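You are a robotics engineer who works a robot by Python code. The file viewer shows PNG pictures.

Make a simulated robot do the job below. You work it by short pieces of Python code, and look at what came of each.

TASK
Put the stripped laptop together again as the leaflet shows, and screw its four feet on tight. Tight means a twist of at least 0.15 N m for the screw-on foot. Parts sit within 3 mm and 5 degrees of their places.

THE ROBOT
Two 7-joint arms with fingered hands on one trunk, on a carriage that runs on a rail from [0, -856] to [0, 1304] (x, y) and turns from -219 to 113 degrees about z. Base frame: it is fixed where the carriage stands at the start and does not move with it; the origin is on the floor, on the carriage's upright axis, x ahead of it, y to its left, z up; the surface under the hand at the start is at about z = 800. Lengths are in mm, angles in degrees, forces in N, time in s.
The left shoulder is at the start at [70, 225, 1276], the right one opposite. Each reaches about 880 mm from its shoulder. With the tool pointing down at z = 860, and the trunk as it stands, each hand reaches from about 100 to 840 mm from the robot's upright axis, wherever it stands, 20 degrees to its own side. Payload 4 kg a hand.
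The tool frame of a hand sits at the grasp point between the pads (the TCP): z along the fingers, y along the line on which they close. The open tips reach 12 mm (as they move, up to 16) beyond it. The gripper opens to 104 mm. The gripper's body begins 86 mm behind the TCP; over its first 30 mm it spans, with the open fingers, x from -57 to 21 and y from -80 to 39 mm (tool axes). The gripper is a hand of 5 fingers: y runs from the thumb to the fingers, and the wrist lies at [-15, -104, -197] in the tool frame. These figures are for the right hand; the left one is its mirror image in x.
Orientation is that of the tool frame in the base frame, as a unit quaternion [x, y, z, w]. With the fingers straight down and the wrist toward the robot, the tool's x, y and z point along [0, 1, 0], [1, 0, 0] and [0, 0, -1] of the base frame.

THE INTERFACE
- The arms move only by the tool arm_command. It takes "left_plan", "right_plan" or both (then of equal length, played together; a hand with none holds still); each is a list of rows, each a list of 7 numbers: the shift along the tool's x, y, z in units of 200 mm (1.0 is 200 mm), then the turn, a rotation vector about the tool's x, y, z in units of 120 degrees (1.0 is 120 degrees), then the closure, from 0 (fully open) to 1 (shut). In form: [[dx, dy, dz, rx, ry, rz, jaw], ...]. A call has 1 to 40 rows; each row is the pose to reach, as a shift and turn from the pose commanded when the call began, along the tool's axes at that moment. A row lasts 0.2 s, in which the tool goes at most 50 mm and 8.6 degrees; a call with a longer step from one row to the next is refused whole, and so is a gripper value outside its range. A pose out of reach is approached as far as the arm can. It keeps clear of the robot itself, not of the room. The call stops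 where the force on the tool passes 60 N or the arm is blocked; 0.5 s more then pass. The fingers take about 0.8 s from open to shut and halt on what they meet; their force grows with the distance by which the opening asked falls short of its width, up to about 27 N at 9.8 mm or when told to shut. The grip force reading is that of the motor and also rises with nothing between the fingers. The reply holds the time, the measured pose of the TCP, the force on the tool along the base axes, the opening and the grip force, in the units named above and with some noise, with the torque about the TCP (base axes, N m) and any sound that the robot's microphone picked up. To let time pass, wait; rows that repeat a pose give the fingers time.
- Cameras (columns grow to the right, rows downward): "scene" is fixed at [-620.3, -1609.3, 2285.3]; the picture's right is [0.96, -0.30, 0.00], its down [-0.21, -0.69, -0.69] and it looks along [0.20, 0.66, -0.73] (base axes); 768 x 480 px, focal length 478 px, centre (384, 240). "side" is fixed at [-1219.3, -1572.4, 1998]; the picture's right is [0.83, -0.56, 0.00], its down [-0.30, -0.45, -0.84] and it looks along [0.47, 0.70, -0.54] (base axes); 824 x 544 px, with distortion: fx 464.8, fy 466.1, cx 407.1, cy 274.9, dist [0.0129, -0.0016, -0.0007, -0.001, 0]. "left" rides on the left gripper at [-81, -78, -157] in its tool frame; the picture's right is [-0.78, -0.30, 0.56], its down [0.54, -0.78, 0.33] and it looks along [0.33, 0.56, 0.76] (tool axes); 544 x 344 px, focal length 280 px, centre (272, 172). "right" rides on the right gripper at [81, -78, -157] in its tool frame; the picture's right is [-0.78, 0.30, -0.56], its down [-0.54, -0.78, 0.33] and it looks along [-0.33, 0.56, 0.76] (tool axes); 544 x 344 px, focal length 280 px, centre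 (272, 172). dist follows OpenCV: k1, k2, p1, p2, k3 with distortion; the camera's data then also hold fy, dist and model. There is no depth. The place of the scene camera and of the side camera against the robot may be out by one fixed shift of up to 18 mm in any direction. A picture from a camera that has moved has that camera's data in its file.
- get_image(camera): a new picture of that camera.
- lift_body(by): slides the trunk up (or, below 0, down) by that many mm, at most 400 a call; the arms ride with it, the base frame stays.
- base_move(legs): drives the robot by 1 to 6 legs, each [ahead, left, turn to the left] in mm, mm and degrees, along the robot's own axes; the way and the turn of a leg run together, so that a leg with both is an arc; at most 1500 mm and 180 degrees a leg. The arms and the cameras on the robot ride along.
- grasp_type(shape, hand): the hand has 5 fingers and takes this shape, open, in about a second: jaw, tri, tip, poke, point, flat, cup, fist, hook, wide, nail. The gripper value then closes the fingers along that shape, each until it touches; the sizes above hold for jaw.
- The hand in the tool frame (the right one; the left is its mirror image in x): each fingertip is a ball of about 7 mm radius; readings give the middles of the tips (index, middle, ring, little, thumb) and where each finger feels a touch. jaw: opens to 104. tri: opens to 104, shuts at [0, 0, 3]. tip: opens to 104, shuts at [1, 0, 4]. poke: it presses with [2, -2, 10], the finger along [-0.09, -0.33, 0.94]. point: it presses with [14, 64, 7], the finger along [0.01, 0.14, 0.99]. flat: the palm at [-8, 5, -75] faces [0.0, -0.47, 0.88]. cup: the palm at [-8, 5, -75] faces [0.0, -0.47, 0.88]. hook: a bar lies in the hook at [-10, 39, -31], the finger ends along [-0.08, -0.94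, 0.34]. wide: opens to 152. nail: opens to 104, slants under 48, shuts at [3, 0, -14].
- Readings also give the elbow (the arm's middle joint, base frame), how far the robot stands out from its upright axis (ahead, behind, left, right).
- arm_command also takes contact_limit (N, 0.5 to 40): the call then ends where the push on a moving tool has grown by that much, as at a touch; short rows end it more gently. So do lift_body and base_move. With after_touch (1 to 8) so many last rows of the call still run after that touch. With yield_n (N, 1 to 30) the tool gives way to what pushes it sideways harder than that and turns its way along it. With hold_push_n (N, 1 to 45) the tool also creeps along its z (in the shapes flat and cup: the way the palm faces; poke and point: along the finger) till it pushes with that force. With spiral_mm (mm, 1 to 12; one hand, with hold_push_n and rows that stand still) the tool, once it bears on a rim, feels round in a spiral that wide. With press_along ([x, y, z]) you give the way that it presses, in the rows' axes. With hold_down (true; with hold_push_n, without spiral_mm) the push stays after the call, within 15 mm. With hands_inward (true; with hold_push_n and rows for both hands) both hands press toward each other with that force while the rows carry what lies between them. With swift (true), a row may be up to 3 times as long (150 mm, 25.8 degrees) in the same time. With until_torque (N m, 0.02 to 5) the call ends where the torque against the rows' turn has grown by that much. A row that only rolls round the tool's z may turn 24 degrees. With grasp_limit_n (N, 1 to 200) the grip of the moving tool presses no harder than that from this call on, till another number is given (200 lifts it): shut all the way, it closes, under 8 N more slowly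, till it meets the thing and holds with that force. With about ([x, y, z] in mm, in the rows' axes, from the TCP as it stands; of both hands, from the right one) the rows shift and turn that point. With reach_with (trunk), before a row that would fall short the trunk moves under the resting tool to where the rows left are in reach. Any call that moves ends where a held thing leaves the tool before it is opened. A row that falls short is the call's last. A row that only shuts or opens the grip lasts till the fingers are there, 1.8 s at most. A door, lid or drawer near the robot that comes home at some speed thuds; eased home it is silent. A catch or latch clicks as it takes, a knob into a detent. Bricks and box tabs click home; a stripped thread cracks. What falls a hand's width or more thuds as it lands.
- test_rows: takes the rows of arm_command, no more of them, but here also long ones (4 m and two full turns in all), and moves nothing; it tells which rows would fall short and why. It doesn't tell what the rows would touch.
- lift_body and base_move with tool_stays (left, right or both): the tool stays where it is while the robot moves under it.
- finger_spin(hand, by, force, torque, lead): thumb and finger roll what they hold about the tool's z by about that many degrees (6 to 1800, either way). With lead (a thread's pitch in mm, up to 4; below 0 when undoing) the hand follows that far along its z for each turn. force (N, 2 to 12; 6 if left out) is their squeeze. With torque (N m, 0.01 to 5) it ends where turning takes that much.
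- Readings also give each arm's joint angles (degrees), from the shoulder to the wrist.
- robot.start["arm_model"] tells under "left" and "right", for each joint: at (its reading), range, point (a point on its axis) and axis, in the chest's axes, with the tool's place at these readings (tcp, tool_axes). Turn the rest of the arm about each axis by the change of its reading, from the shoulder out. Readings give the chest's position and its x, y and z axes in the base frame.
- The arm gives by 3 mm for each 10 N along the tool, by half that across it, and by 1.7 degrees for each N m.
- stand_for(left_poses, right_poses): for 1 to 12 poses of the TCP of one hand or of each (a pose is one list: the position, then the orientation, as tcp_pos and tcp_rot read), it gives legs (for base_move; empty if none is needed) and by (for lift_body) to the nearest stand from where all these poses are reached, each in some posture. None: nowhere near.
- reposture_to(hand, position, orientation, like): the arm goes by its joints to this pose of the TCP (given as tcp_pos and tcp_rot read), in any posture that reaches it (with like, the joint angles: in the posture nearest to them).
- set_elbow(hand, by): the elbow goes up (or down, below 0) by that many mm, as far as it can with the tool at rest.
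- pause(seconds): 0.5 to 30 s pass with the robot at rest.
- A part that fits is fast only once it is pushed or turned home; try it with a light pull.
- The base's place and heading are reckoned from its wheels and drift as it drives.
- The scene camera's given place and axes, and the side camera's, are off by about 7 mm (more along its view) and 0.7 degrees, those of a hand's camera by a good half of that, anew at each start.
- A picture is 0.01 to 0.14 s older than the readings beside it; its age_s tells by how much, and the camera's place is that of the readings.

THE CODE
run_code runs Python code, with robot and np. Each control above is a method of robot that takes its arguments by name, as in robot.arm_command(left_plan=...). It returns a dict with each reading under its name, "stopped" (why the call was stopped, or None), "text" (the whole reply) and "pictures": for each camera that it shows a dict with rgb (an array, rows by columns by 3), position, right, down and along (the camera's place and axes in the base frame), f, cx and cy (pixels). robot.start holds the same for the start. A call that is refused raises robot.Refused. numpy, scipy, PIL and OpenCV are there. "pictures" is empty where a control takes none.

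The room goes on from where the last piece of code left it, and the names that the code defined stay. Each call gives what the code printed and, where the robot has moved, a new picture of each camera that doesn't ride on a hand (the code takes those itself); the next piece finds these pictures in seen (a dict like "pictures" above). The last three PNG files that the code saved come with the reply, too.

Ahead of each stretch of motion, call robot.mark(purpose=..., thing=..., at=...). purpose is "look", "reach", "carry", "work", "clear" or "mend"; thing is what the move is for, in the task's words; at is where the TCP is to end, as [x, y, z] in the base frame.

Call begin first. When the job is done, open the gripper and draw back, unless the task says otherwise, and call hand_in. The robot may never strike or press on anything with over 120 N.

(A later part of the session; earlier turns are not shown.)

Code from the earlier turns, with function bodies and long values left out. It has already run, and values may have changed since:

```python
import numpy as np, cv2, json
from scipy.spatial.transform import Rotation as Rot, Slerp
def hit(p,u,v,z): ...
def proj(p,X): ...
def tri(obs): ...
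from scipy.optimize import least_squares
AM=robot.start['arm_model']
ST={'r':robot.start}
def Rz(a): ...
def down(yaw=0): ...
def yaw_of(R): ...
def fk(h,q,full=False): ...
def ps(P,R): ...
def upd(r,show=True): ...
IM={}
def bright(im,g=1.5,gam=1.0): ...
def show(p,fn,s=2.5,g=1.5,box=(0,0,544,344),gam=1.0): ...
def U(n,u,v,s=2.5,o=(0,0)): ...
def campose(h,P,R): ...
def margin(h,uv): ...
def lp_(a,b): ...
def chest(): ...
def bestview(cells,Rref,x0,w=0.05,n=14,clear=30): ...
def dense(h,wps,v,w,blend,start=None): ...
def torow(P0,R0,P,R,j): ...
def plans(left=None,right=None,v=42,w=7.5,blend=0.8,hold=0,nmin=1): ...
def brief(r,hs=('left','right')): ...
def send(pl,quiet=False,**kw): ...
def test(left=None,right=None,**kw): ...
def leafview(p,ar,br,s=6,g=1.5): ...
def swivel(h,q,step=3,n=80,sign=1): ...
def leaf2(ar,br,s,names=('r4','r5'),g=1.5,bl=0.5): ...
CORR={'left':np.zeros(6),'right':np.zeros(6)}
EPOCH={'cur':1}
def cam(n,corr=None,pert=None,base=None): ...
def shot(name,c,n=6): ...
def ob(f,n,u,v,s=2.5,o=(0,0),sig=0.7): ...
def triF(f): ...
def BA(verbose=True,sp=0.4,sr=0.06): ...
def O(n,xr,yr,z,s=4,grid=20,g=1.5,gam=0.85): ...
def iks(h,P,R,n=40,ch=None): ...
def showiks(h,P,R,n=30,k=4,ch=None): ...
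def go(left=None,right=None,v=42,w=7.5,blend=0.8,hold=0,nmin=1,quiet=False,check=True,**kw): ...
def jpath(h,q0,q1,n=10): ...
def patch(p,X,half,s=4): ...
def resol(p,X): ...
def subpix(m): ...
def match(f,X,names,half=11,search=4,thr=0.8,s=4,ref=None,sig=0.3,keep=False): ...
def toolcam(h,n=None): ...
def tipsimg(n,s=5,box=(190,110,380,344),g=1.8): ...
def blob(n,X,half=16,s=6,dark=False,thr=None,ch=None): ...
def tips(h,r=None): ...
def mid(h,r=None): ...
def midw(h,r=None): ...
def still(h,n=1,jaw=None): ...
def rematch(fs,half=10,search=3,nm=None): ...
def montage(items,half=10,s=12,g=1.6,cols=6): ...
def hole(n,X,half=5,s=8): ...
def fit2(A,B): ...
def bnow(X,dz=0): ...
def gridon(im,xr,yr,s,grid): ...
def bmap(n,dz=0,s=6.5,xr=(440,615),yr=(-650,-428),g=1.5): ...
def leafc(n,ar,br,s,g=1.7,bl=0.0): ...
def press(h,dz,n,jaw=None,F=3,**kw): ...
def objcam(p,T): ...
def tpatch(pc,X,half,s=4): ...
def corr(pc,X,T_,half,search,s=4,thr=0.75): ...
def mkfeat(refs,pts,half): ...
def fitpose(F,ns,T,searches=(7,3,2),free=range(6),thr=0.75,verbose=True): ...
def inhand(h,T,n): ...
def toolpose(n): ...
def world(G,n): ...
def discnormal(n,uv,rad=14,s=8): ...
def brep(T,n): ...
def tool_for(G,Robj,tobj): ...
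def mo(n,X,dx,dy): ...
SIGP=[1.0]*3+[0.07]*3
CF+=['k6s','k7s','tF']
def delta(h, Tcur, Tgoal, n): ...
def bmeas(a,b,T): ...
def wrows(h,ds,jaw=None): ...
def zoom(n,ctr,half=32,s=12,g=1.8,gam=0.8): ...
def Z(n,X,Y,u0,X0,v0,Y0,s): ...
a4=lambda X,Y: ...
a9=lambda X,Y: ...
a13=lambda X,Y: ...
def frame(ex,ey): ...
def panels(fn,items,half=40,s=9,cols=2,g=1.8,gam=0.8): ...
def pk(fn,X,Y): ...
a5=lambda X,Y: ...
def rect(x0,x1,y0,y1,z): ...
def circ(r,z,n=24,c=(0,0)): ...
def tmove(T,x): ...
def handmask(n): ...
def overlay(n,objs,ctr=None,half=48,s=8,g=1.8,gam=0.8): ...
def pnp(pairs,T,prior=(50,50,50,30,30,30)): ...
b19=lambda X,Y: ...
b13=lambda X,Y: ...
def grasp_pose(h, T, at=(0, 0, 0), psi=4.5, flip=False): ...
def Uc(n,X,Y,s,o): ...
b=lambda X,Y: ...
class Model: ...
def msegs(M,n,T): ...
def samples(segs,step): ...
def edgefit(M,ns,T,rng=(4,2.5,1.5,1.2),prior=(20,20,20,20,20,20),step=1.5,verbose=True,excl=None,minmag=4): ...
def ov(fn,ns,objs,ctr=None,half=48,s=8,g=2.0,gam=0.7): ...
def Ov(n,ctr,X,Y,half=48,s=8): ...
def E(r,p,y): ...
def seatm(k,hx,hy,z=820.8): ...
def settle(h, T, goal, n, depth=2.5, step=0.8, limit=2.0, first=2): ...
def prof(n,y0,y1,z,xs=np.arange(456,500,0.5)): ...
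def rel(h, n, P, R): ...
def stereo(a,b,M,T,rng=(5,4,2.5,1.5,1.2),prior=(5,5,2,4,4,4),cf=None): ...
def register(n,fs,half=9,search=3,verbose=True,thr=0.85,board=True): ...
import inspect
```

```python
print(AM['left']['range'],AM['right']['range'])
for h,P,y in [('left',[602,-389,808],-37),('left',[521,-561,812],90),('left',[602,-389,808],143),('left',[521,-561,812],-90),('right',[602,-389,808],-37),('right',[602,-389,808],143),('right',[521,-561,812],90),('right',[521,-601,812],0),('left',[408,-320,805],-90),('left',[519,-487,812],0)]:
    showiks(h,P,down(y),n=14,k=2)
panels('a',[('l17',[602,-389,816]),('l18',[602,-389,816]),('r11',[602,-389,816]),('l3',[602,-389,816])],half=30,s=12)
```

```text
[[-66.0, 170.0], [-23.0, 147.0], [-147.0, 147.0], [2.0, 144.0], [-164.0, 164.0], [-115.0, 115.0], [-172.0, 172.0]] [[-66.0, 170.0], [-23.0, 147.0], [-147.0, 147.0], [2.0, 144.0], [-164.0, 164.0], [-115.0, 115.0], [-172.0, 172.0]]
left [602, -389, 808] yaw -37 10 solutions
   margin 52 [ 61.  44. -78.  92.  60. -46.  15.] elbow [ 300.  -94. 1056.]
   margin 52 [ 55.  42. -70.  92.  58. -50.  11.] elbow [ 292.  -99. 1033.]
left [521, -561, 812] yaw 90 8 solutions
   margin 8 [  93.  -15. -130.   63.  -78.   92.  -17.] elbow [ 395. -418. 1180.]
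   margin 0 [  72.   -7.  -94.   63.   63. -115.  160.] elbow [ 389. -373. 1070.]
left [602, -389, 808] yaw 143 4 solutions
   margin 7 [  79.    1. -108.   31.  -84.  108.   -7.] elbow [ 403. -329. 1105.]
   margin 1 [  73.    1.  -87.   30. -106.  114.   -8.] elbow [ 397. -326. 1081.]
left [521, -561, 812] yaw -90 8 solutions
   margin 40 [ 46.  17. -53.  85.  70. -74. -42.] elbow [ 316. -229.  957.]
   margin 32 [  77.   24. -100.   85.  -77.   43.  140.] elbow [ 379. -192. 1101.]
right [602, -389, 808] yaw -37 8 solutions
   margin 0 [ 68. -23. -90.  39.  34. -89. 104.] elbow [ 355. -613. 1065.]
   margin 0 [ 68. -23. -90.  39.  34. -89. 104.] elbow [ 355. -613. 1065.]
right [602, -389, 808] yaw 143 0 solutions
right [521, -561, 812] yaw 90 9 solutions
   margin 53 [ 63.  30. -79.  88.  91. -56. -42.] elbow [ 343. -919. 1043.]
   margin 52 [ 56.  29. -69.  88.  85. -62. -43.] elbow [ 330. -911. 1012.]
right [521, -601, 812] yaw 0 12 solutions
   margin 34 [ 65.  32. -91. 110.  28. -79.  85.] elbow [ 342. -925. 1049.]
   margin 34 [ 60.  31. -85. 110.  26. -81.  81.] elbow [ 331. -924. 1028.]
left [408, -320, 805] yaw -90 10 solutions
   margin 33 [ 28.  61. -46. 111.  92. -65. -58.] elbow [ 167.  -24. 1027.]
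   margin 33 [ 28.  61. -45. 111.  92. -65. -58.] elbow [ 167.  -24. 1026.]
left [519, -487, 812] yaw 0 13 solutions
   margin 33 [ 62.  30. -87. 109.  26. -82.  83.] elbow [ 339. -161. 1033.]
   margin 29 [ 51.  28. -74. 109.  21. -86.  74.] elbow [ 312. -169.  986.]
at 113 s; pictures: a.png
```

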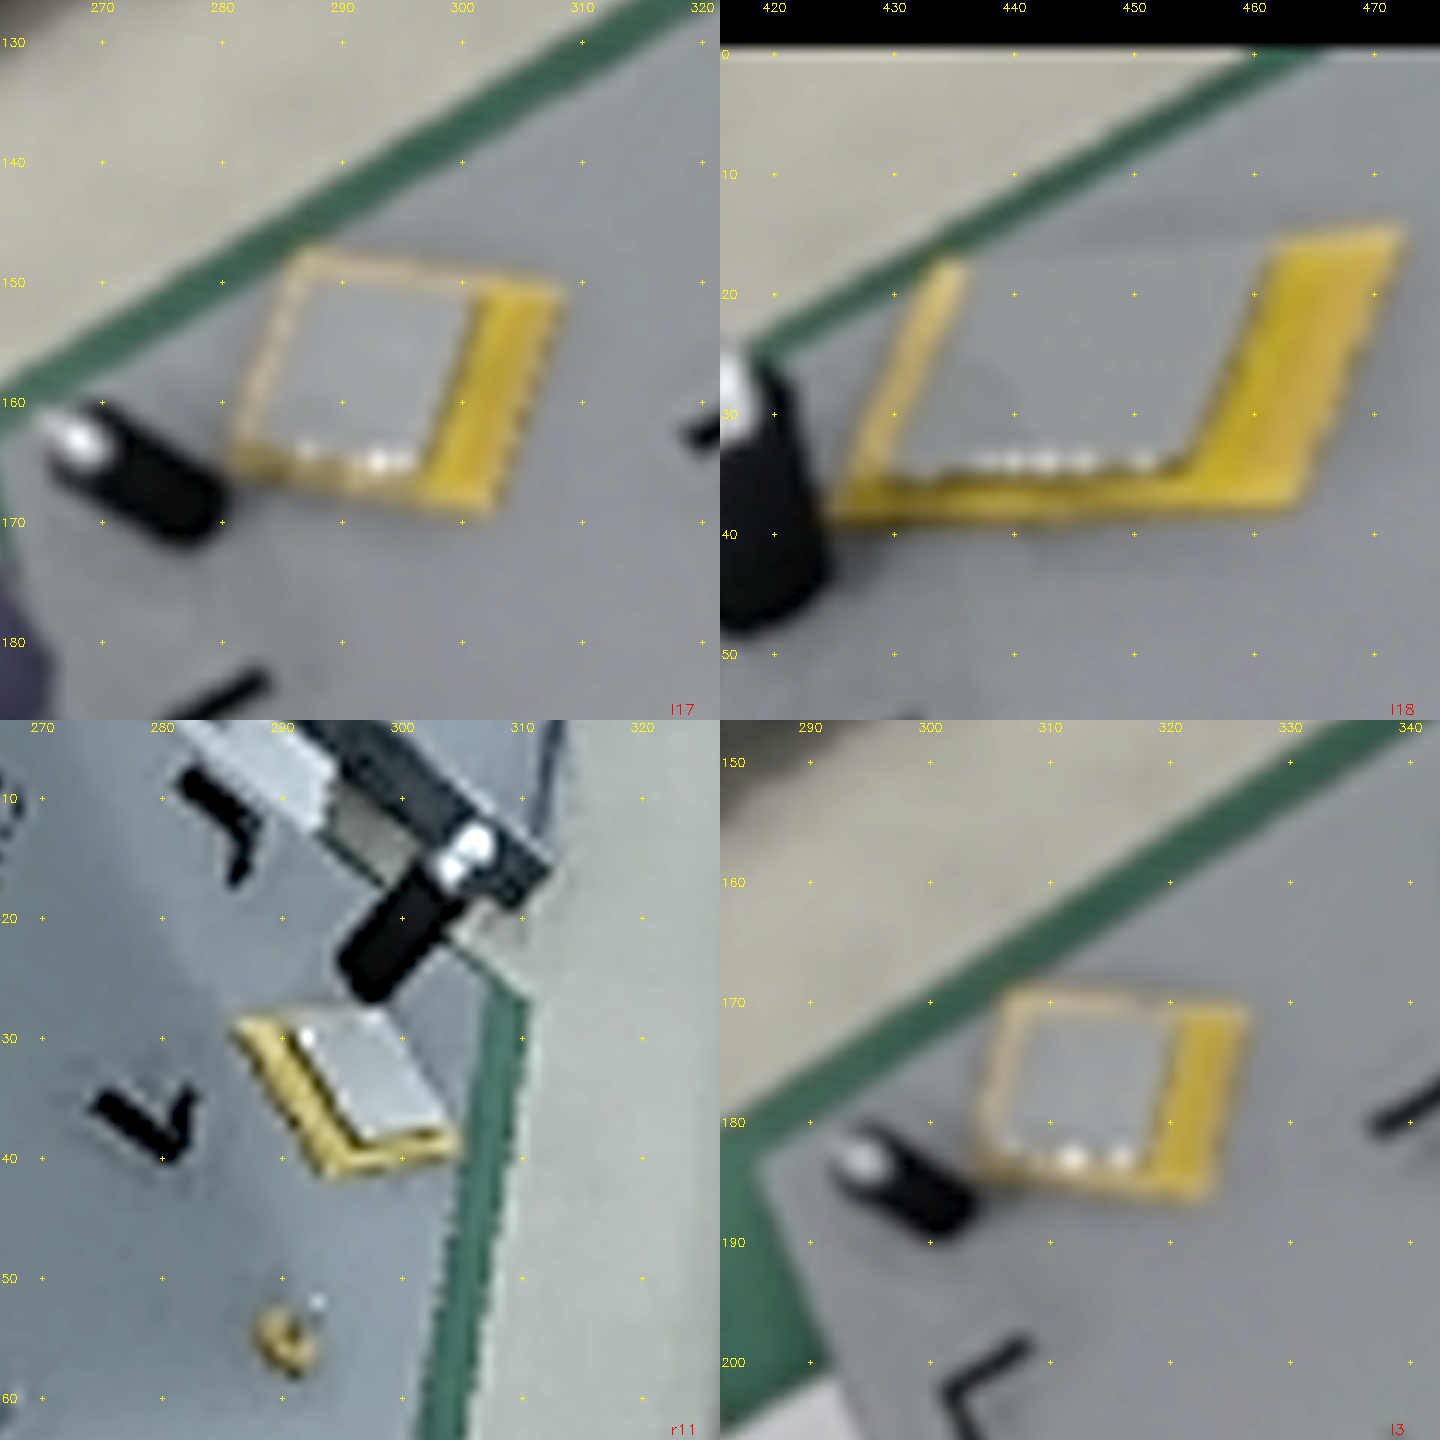

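```python
print(SIGP, EPOCH, CORR)
def best(h,P,R,q0,by=-538.7,bz=1175,th=0):
    # joint solution near q0 for a stand (by, height, heading)
    Rb=Rz(-th); Pl=Rb@(np.array(P,float)-[0,by,bz]); lo,hi=np.array(AM[h]['range']).T
    def f(q):
        p,r=fk(h,q); m=np.minimum(q-lo,hi-q); return np.r_[p-Pl,200*Rot.from_matrix(r@(Rb@R).T).as_rotvec(),0.3*np.exp(-m/12),0.0005*(q-q0)]
    s=least_squares(f,np.clip(q0,lo+1,hi-1),bounds=(lo,hi)); q=s.x
    return round(float(np.min(np.minimum(q-lo,hi-q)))),round(float(np.linalg.norm(s.fun[:6])),1),np.round(q).astype(int).tolist()
qL=np.array([72,0,-94,70,50,-105,150.]); qR=np.array([68,-10,-90,45,34,-85,104.])
for by,bz,th in [(-538.7,1175,0),(-538.7,1275,0),(-538.7,1075,0),(-538.7,1000,0),(-640,1175,0),(-700,1175,0),(-538.7,1175,20),(-440,1175,0),(-400,1175,0)]:
    print(by,bz,th,'L place',best('left',[521,-561,812],down(94),qL,by,bz,th),'| R pick',best('right',[602,-389,808],down(-41),qR,by,bz,th))
print(best('left',[602,-389,808],down(-123),np.array([30,60,-46,90,92,-65,-90.])))
```

```text
[1.0, 1.0, 1.0, 0.07, 0.07, 0.07] {'cur': 1} {'left': array([-3.32,  1.38,  1.27, -0.09,  0.12,  0.  ]), 'right': array([ 2.31,  5.19,  5.54, -0.3 ,  0.02, -0.66])}
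-538.7 1175 0 L place (6, 0.0, [87, -12, -119, 61, 93, -99, 166]) | R pick (0, 4.9, [69, -23, -90, 39, 36, -90, 108])
-538.7 1275 0 L place (10, 0.0, [66, -13, -105, 45, 65, -102, 159]) | R pick (0, 22.1, [58, -23, -90, 32, 26, -78, 110])
-538.7 1075 0 L place (8, 0.0, [105, -13, -126, 68, 111, -98, 164]) | R pick (1, 0.0, [83, -22, -93, 46, 50, -97, 108])
-538.7 1000 0 L place (10, 0.0, [115, -13, -125, 69, 119, -100, 160]) | R pick (2, 0.0, [94, -21, -95, 48, 62, -100, 108])
-640 1175 0 L place (4, 0.0, [95, 1, -128, 79, 96, -90, 168]) | R pick (0, 65.5, [68, -23, -90, 46, 35, -83, 113])
-700 1175 0 L place (6, 0.0, [87, 16, -115, 86, 80, -100, 166]) | R pick (0, 103.4, [68, -23, -90, 48, 34, -77, 116])
-538.7 1175 20 L place (0, 41.6, [67, -23, -90, 56, 49, -110, 150]) | R pick (26, 0.0, [85, 5, -113, 69, 64, -89, 132])
-440 1175 0 L place (0, 15.8, [70, -23, -90, 42, 58, -113, 158]) | R pick (18, 0.0, [77, -5, -102, 64, 49, -90, 117])
-400 1175 0 L place (0, 39.6, [70, -23, -90, 45, 60, -110, 161]) | R pick (24, 0.0, [80, 1, -107, 72, 52, -88, 120])
(29, 0.0, [72, 22, -84, 45, 115, -86, -105])
at 113 s; pictures: none, as the robot has not moved
```

```python
C={'rf':[(300,250),(942,257),(462,1150)],'ff':[(568,290),(1407,228),(330,1170)],'fn':[(490,510),(1298,498),(232,1020)],'rn':[(225,465),(832,513)]}
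W={}
for k,v in C.items():
    X,e=tri([pk('a',*p) for p in v]); W[k]=X; print(k,X,e,[hit(*pk('a',*p),815.8)[:2].round(1).tolist() for p in v])
print('post tip',tri([pk('a',65,428),pk('a',478,838),pk('a',857,1148)]))
WIFI=Model(boxes=[(-15,15,-11,11,-2,0,'s'),(-12.5,7.5,-9.5,9.5,0,1.8,'t')])
TW=(Rz(-127),np.array([602,-389,815.8]))
TW=edgefit(WIFI,['l17','l18','r11','l3'],TW,rng=(3,2,1.5,1.2),prior=(5,5,1,1,1,10))
ov('b',['l17','l18'],[(WIFI,TW)],ctr=TW[1],half=30,s=12)
ov('c',['r11','l3'],[(WIFI,TW)],ctr=TW[1],half=30,s=12)
```

```text
rf [ 618.92 -385.83  815.  ] [[0.2, 0.1], [0.0, 0.3], [0.3, -0.1]] [[618.6, -385.9], [618.5, -385.7], [617.9, -387.9]]
ff [ 599.63 -408.88  815.07] [[-0.4, -0.0], [0.4, 0.0], [-0.1, 0.1]] [[598.8, -409.5], [599.2, -408.4], [599.3, -409.7]]
fn [ 582.46 -395.21  815.07] [[0.0, 0.2], [0.3, 0.3], [0.4, 0.1]] [[582.3, -395.5], [582.2, -394.9], [581.5, -396.9]]
rn [ 601.16 -371.77  815.81] [[-0.0, -0.0], [0.0, 0.0]] [[601.1, -371.8], [601.2, -371.8]]
post tip (array([ 598.6 , -367.56,  837.72]), [[0.0, -0.3], [-0.2, -0.0], [-0.1, 0.0]])
edgefit [('l17', 106), ('l18', 105), ('r11', 107), ('l3', 108)] med 0.32 t [ 601.22 -389.83  815.34] rpy [   0.1    -0.61 -129.43]
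at 113 s; pictures: b.png, c.png
```

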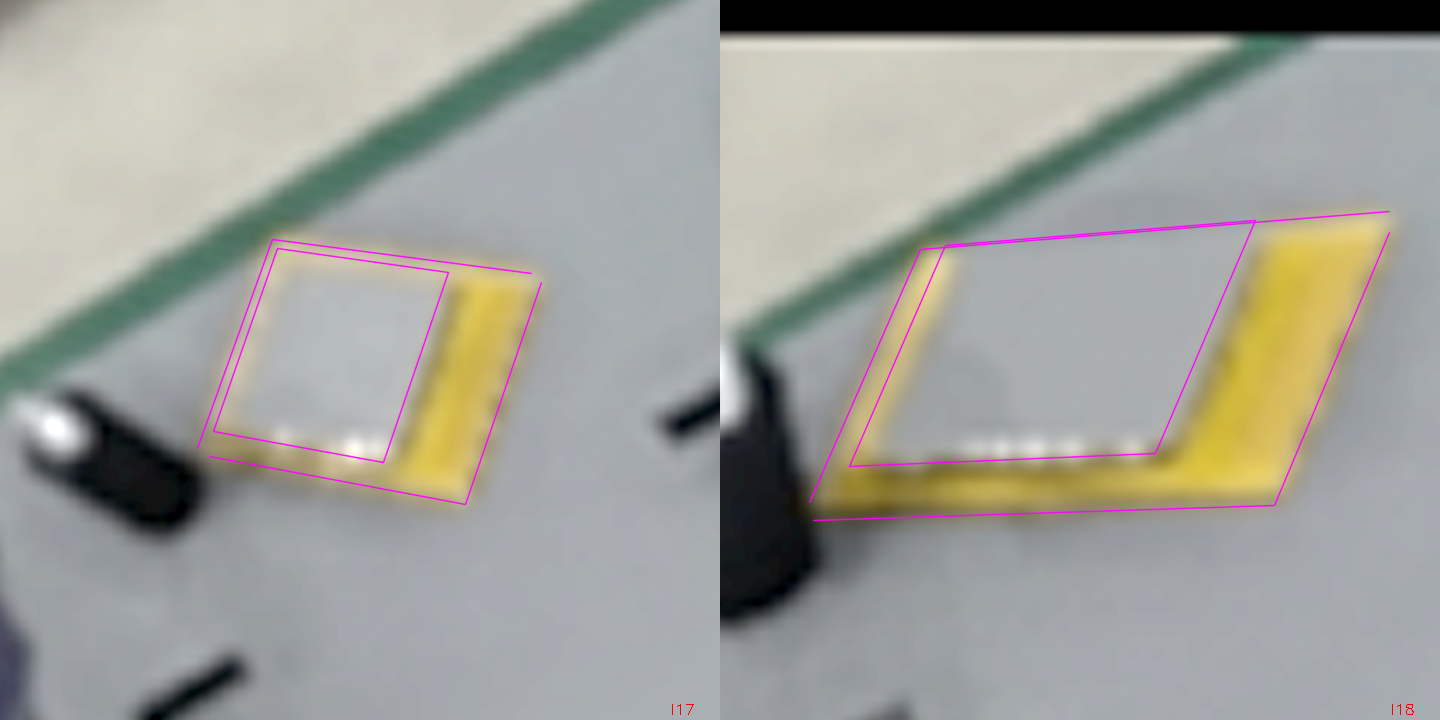

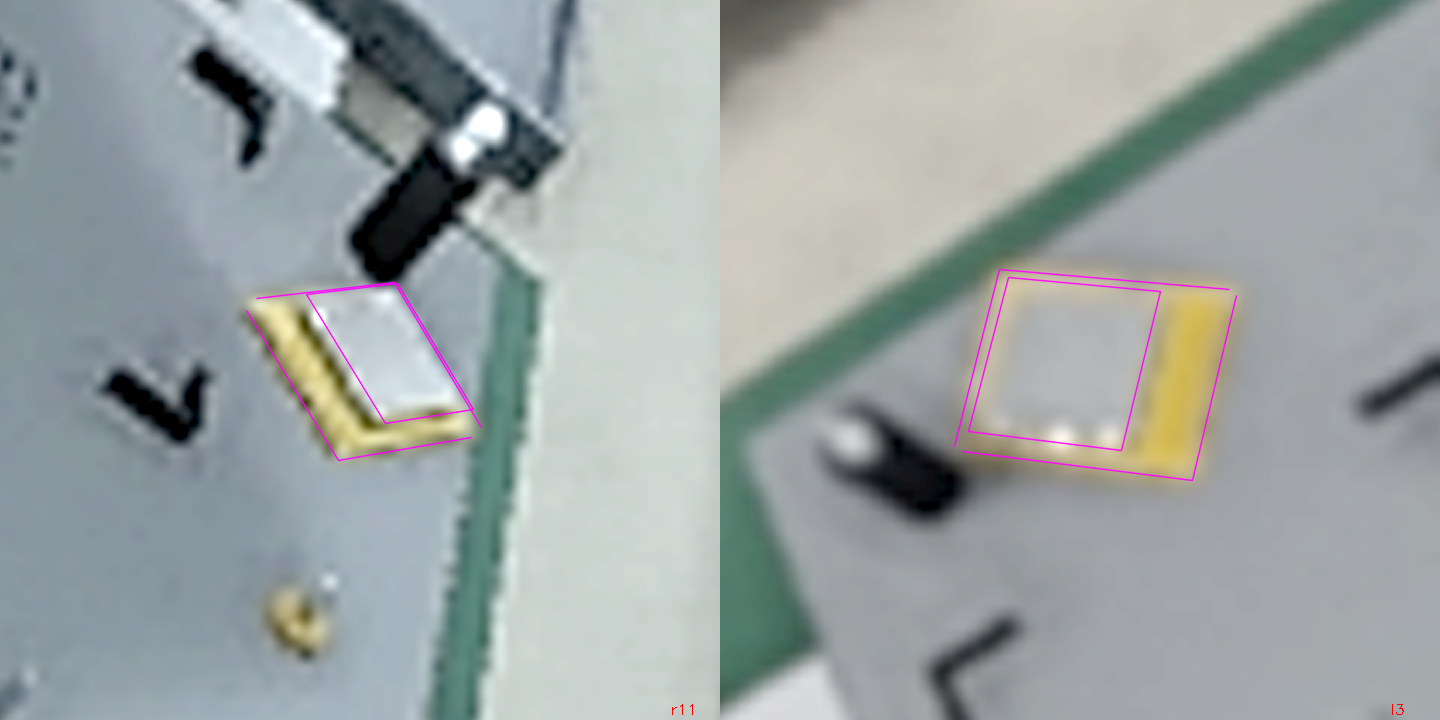

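```python
WIFI=Model(boxes=[(-15,15,-11,11,-1.4,0,'s'),(-12,8,-9,9,0,1.8,'t')])
TW=(Rz(-129.4),np.array([600.7,-390.4,815.2]))
Pw,Rw=grasp_pose('left',TW,(0,0,-1.4)); print(Pw,yaw_of(Rw))
Rc=down(0); Pc=np.array([522.4,-601.3,823.])
L=[([478,-575,835],down(0),0.85),([520,-500,865],down(-45),0.7),(Pw+[0,0,42],Rw,0.62,20),(Pw+[0,0,12],Rw,0.62)]
Rr=[([557,-718,898],down(76),None,12),(Pc+[0,-5,30],Rc,None,14),(Pc,Rc)]
r=test(left=L,right=Rr)
robot.mark(purpose='carry',thing='coin cell (right hand), while the left reaches for the wifi card',at=Pc.tolist())
go(left=L,right=Rr,hold=1)
shot('l36','left',5); shot('r28','right',5); register('l36',CF,thr=0.8); register('r28',CF,thr=0.8)
show(IM['l36'],'a.png',s=2.5,g=1.7,gam=0.8); show(IM['r28'],'b.png',s=2.5,g=1.5,gam=0.8)
```

```text
[ 602.01 -392.54  807.  ] -124.90000000000002
20 rows: every row is in reach
left fingertips at the last pose, as now bent (base frame): [[594.0, -398.0, 829.0], [611.0, -395.0, 861.0], [627.0, -402.0, 870.0], [637.0, -407.0, 876.0], [606.0, -384.0, 830.0]]
right fingertips at the last pose, as now bent (base frame): [[537.0, -599.0, 835.0], [520.0, -611.0, 875.0], [517.0, -627.0, 883.0], [516.0, -638.0, 889.0], [507.0, -599.0, 837.0]]
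t=117.3 stopped=None
 left [ 601.4 -392.2  814.6] yaw -125.0 tilt 0.7 F [-0.4, 0.3, 0.9] T [0.03, -0.02, 0.01] gap 37.6 grip 0.0 q [73, 20, -86, 42, 117, -87, -107]
 right [ 523.2 -601.1  821. ] yaw -0.0 tilt 0.1 F [-0.2, 0.8, -0.5] T [-0.04, 0.01, 0.0] gap 13.4 grip 3.0 q [56, 31, -79, 110, 25, -84, 77]
  | right_touch: [[0.9, 9.2, -6.7], -, -, -, [0.7, -11.1, -7.0]]
  | left joints allow a turn about the tool's z of: [30.0, -70.0]
  | right joints allow a turn about the tool's z of: [100.0, -230.0]
reg l36 shift [-2.37  0.13  0.32] n 13 inl 8 med 0.58
reg r28 shift [-0.43 -1.58 -0.43] n 29 inl 22 med 0.38
at 117 s; pictures: scene, side, a.png, b.png
```

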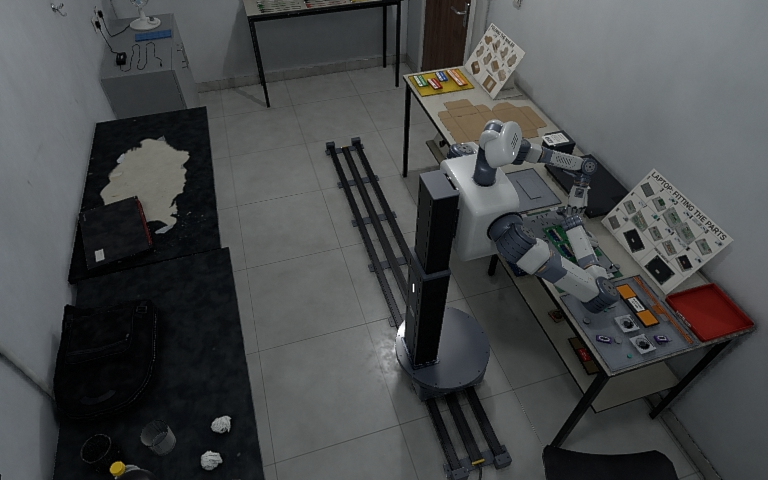

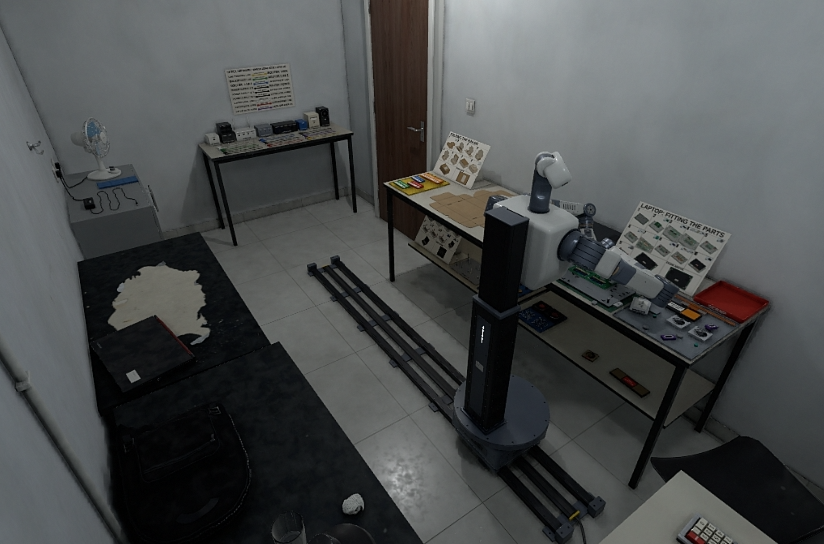

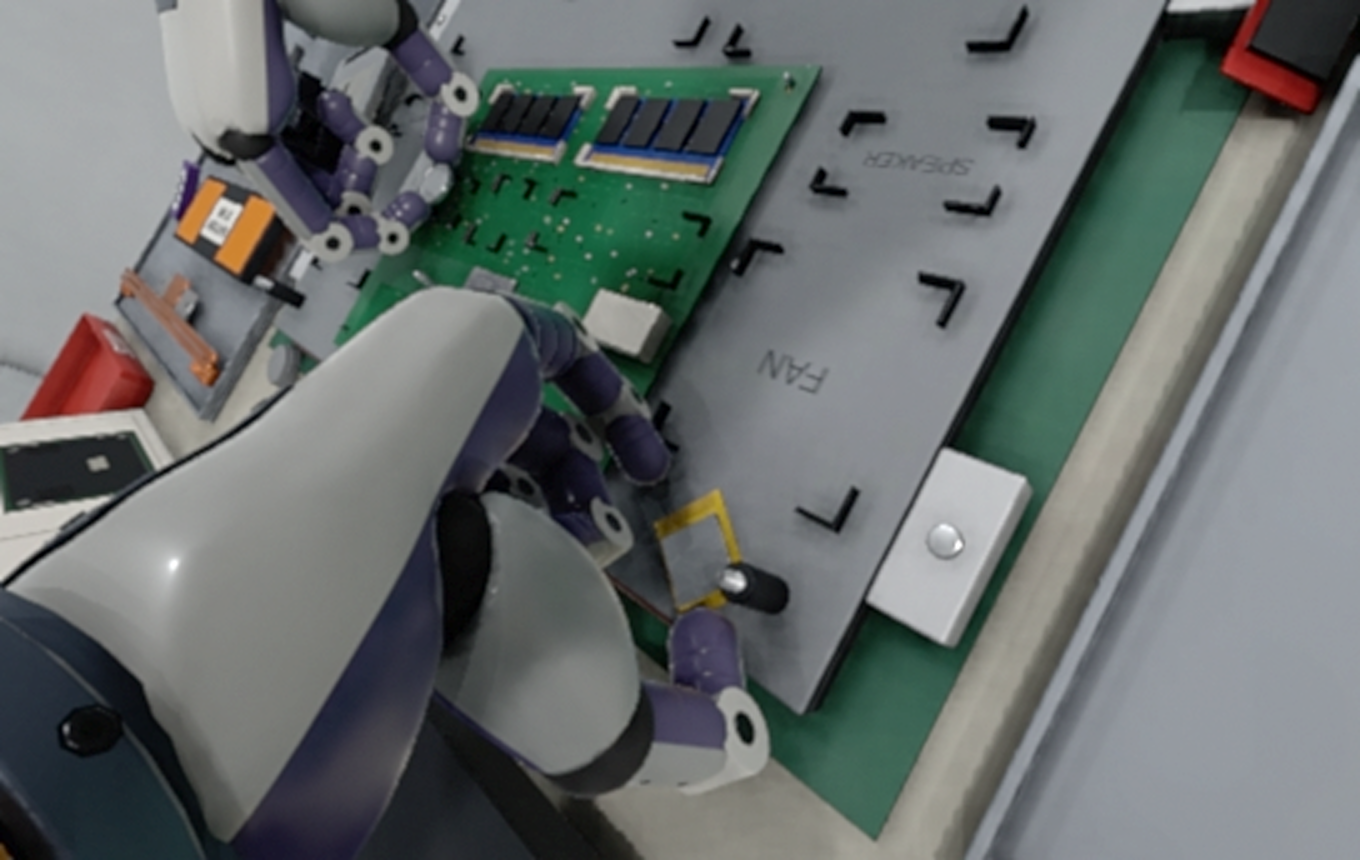

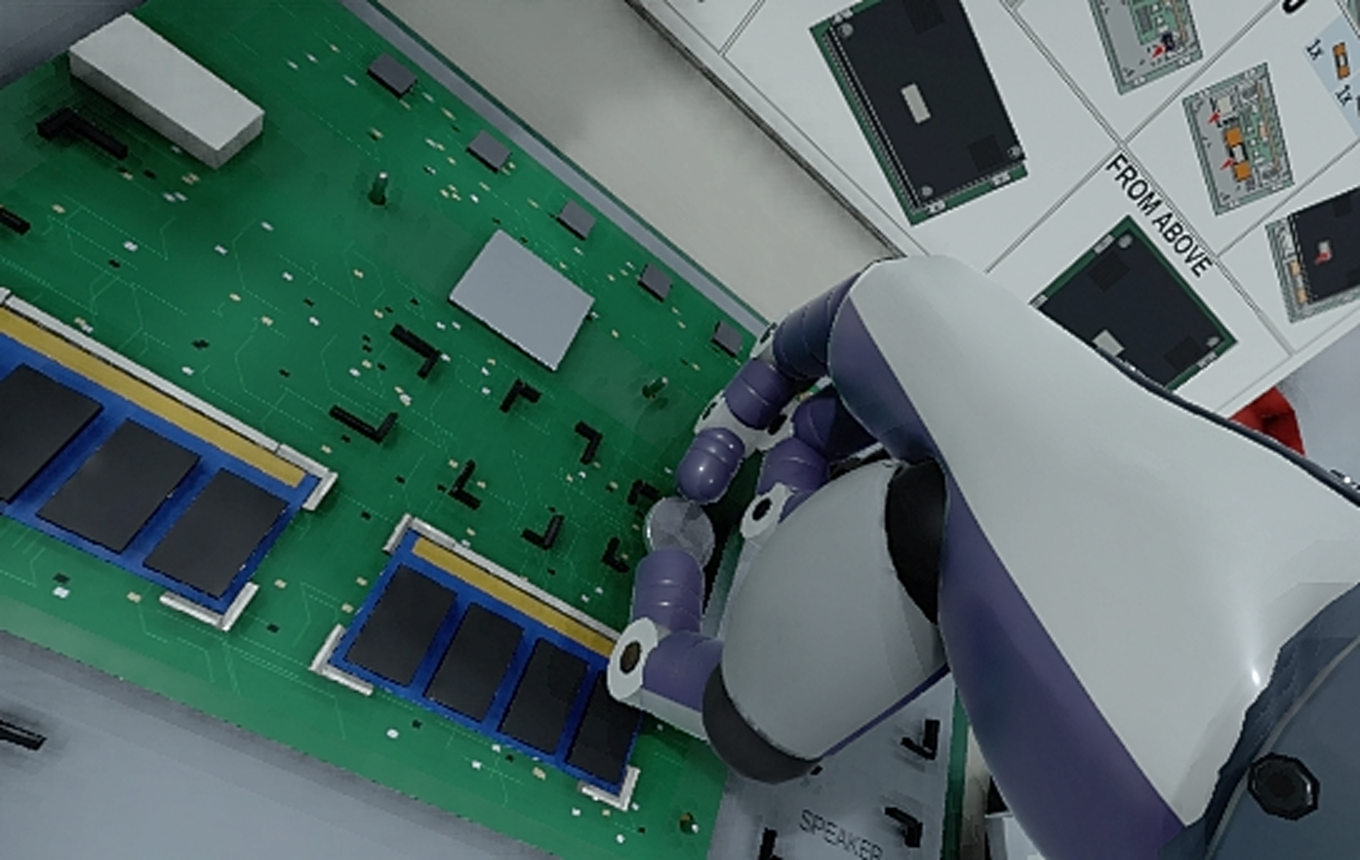

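```python
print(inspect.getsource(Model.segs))
for n in ['l36','r28']:
    P,R=toolpose(n); print(n,P,yaw_of(R),IM[n]['state'][IM[n]['cam']+'_tcp_pos'])
COIN=Model(cyls=[(0,0,10,-3.2,0)])
P,R=toolpose('r28'); TC=(np.eye(3),P+R@np.array([0.3,-1,-9.5])); print(TC)
try:
    TC2=edgefit(COIN,['r28'],TC,rng=(3,2,1.5),prior=(5,5,0.3,3,3,0.1))
except Exception as e: print(e); TC2=TC
ov('a',['r28','l36'],[(COIN,TC2),seatm('coin',10.7,10.7)],ctr=TC[1],half=30,s=12)
TW2=edgefit(WIFI,['l36'],TW,rng=(3,2,1.5),prior=(5,5,0.1,.1,.1,5))
ov('b',['l36'],[(WIFI,TW2)],ctr=TW[1],half=40,s=10)
```

```text
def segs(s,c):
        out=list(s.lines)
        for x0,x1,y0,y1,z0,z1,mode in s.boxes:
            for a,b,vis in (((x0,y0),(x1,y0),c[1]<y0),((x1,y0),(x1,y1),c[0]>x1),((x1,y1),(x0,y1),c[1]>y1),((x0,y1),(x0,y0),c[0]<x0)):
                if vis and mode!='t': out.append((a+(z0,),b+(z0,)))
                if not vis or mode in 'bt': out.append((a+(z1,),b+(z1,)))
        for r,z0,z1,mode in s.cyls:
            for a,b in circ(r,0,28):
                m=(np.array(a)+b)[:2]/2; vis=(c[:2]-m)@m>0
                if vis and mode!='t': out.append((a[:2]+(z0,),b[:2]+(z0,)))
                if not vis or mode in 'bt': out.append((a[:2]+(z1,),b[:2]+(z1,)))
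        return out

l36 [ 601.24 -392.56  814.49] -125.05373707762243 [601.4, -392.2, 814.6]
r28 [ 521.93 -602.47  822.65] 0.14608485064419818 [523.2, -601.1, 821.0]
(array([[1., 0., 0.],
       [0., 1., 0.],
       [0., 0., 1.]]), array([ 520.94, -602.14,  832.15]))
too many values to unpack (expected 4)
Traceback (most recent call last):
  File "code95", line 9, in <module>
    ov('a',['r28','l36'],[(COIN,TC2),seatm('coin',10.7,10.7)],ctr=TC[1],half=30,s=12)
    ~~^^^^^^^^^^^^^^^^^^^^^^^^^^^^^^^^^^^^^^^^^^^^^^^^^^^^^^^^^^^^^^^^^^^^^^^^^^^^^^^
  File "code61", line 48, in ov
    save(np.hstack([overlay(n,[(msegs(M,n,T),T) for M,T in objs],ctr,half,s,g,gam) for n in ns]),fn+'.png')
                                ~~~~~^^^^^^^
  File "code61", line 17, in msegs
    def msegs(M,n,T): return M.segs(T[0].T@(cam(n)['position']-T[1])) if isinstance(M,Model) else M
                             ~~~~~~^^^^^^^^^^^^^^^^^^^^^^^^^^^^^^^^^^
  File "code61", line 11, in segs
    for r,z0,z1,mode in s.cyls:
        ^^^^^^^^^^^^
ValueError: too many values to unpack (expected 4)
at 117 s; pictures: none, as the robot has not moved
```

```python
print(ST['r']['chest position'],IM['l36']['state']['chest position'])
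COIN=Model(cyls=[(10,-3.2,0,'s')])
TC2=edgefit(COIN,['r28'],TC,rng=(3,2,1.5),prior=(5,5,0.3,3,3,0.1))
ov('a',['r28','l36'],[(COIN,TC2),seatm('coin',10.7,10.7)],ctr=TC[1],half=30,s=12)
TW2=edgefit(WIFI,['l36'],TW,rng=(3,2,1.5),prior=(5,5,0.1,.1,.1,5))
ov('b',['l36'],[(WIFI,TW2)],ctr=TW[1],half=40,s=10)
```

```text
[1.3, -538.7, 1179.5] [1.3, -538.7, 1179.5]
edgefit [('r28', 14)] med 0.19 t [ 521.03 -600.97  832.13] rpy [1.67 0.69 0.01]
edgefit [('l36', 92)] med 0.24 t [ 600.68 -390.98  815.2 ] rpy [   0.      0.   -129.74]
at 117 s; pictures: a.png, b.png
```

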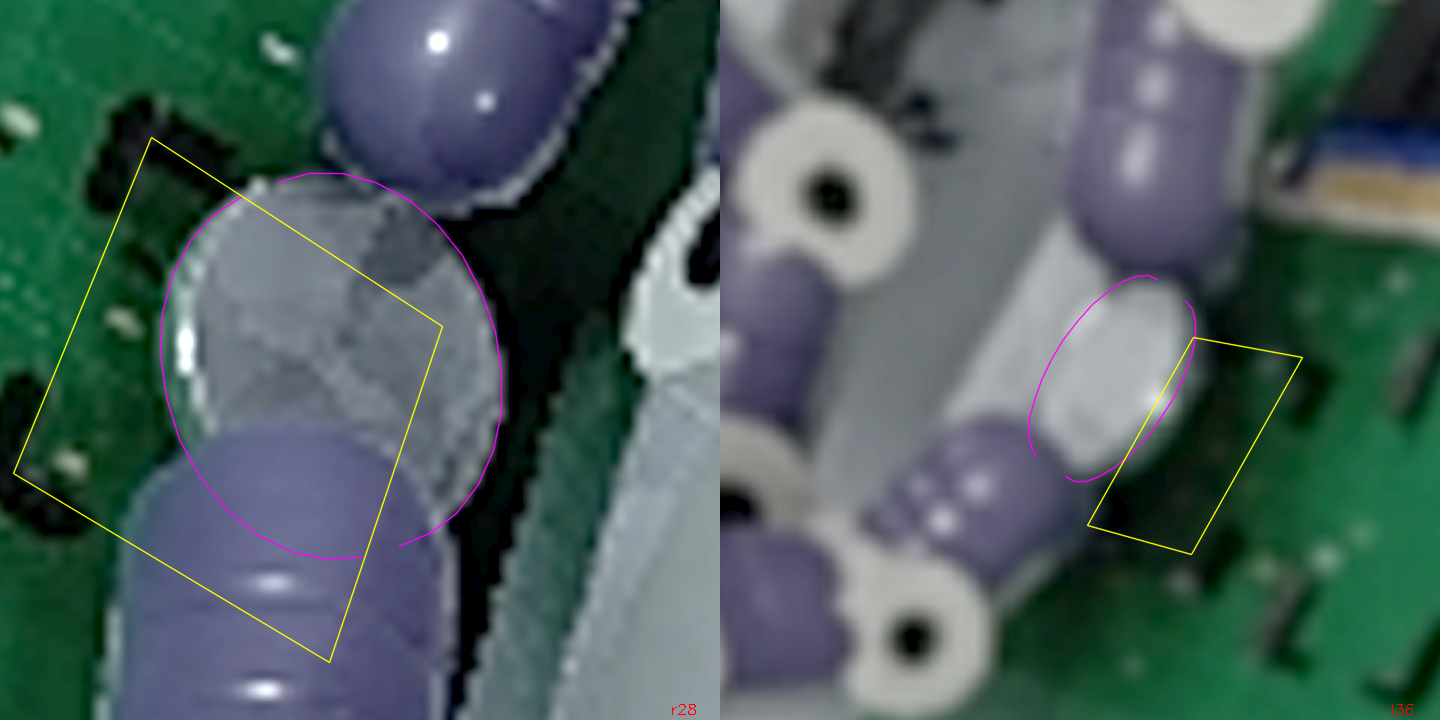

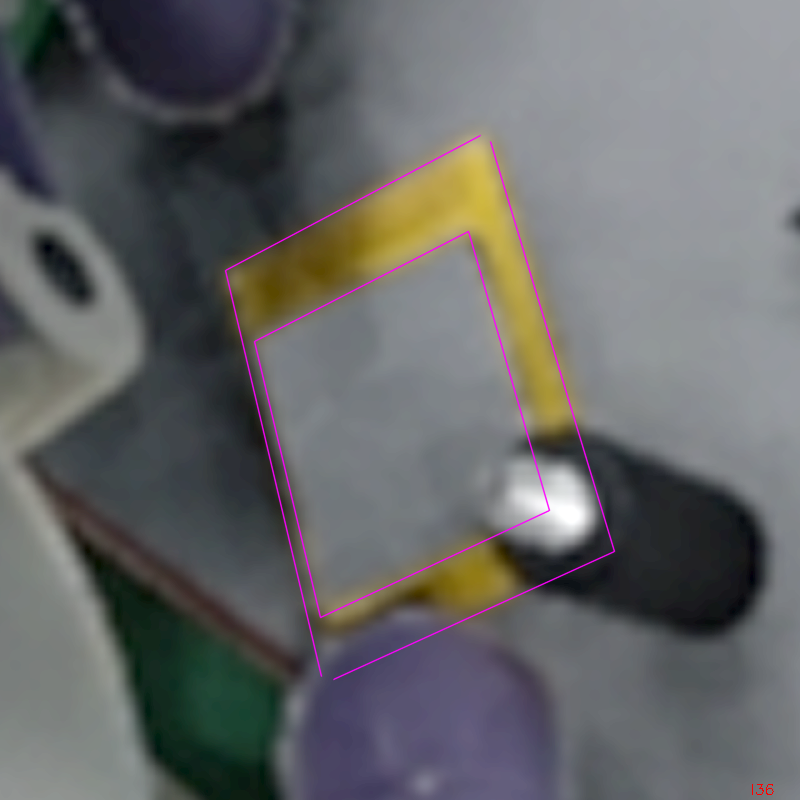

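```python
robot.mark(purpose='carry',thing='coin cell',at=[523,-601,810])
send(wrows('right',[(0.3,-0.2,-z) for z in (3,6,7.5,8.7,9.9,11,12,13,14)]),contact_limit=4)
shot('l37','left',4); shot('r29','right',4); register('l37',CF,thr=0.8); register('r29',CF,thr=0.8)
TC=(np.eye(3),np.array([521.3,-601,821]))
ov('a',['r29','l37'],[(COIN,TC),seatm('coin',10.7,10.7)],ctr=TC[1],half=30,s=12)
for n in ['l37','r29']:
    P,R=toolpose(n); print(n,P,yaw_of(R),IM[n]['state'][IM[n]['cam']+'_tcp_pos'])
```

```text
t=119.5 stopped=stopped in row 8 (right hand): the force on the tool changed by as much as was asked; the commanded pose now lies on the row's line, as far along as the tool got
 right [ 522.6 -603.1  812.8] yaw 0.2 tilt 0.1 F [0.0, 0.0, 0.7] T [-0.01, 0.01, -0.01] gap 14.3 grip 4.7 q [55, 31, -80, 110, 24, -83, 77]
  | right_touch: [[1.0, 9.2, -8.3], -, -, -, [0.1, -10.6, -6.8]]
  | right joints allow a turn about the tool's z of: [100.0, -230.0]
  | stopped in row 8 (right hand): the force on the tool changed by as much as was asked; the commanded pose now lies on the row's line, as far along as the tool got
reg l37 shift [-1.32  1.37 -0.47] n 18 inl 14 med 0.33
reg r29 shift [0.08 0.09 0.32] n 27 inl 20 med 0.44
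l37 [ 601.45 -391.92  815.88] -125.02136673479512 [602.4, -392.9, 813.9]
r29 [ 522.35 -602.99  813.25] 0.2478509505707751 [522.6, -603.1, 812.8]
at 119 s; pictures: scene, side, a.png
```

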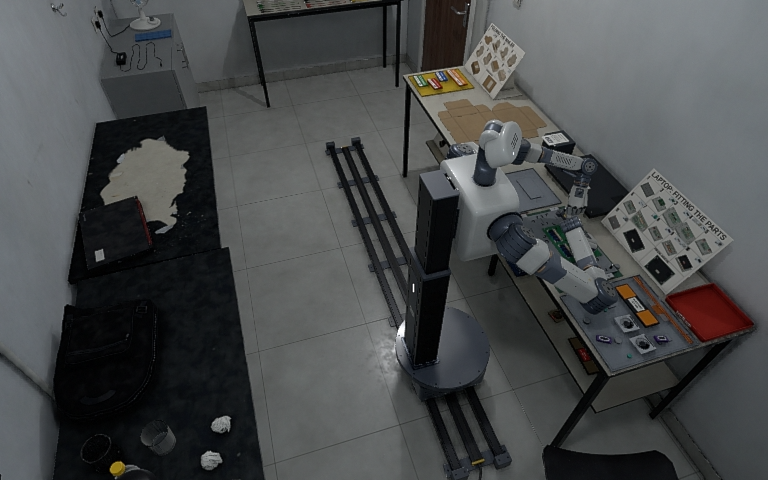

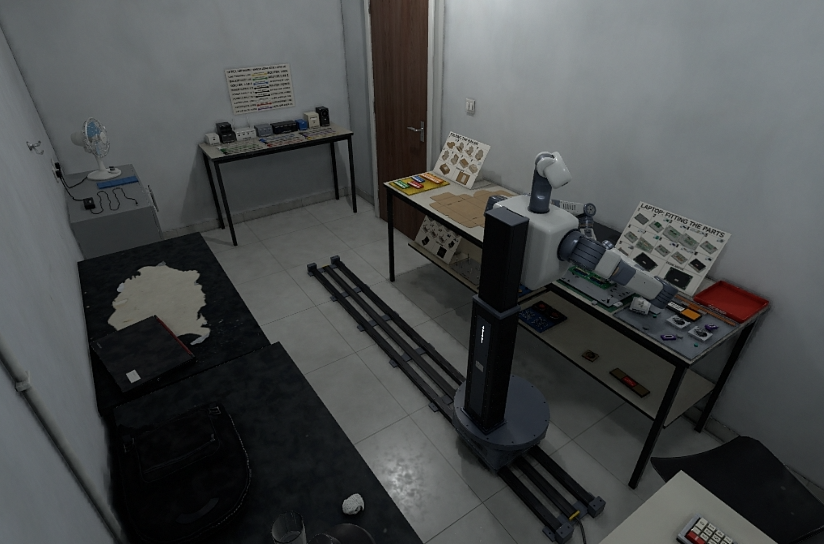

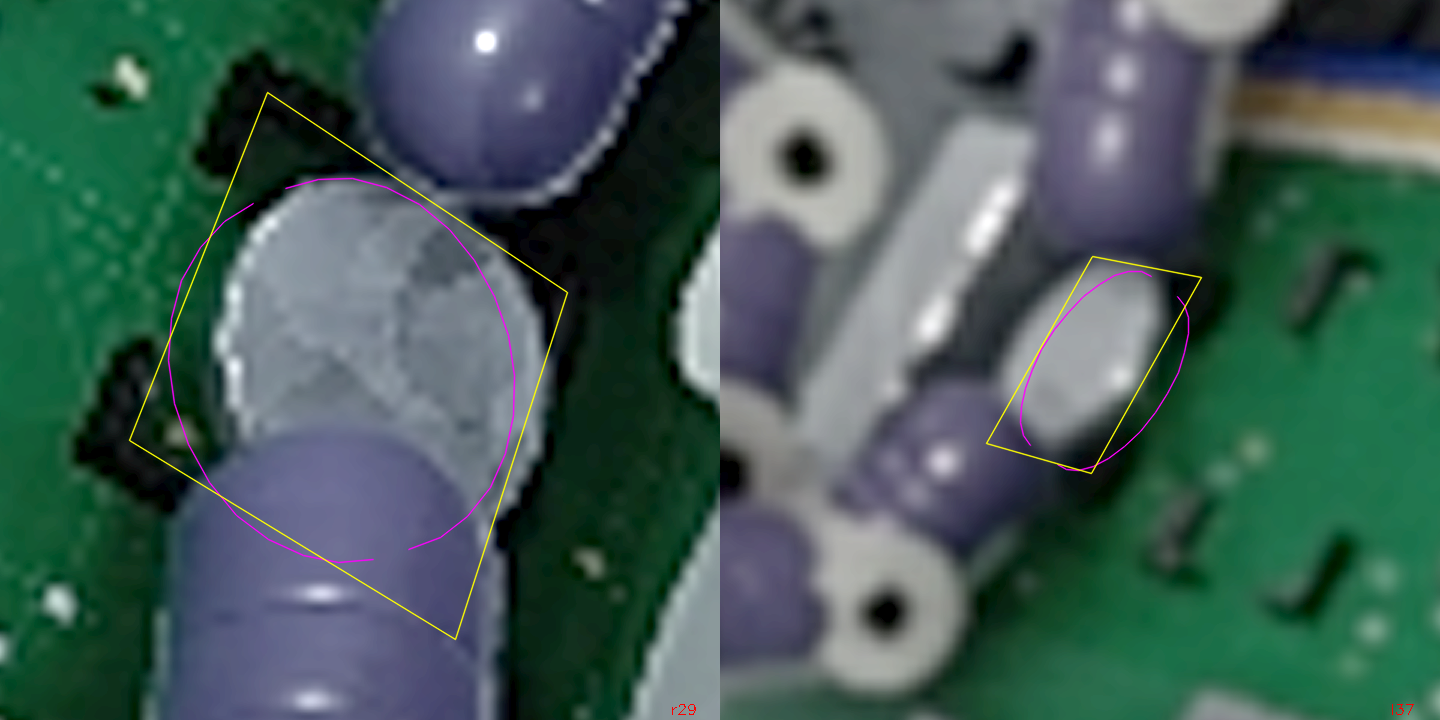

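```python
robot.mark(purpose='clear',thing='coin cell',at=[522,-603,821])
send(wrows('right',[(0,0.3,0.3),(0,0.3,1),(-0.5,0,8),(-0.8,0,8)],jaw=[0.76,0.76,0.78,0.9]))
shot('l38','left',4); shot('r30','right',4); register('l38',CF,thr=0.8); register('r30',CF,thr=0.8)
ov('a',['r30','l38'],[(COIN,TC)],ctr=TC[1],half=30,s=12)
print(toolpose('r30')[0])
```

```text
t=121.8 stopped=None
 right [ 522.6 -601.7  820.4] yaw 0.2 tilt 0.1 F [-0.2, 0.5, -0.8] T [0.01, -0.01, 0.01] gap 10.9 grip 0.1 q [56, 31, -79, 110, 24, -84, 77]
  | right joints allow a turn about the tool's z of: [100.0, -230.0]
reg l38 shift [-1.6   1.13 -0.49] n 16 inl 13 med 0.28
reg r30 shift [-0.46 -0.09 -0.5 ] n 28 inl 20 med 0.41
[ 521.32 -602.78  821.15]
at 122 s; pictures: scene, side, a.png
```

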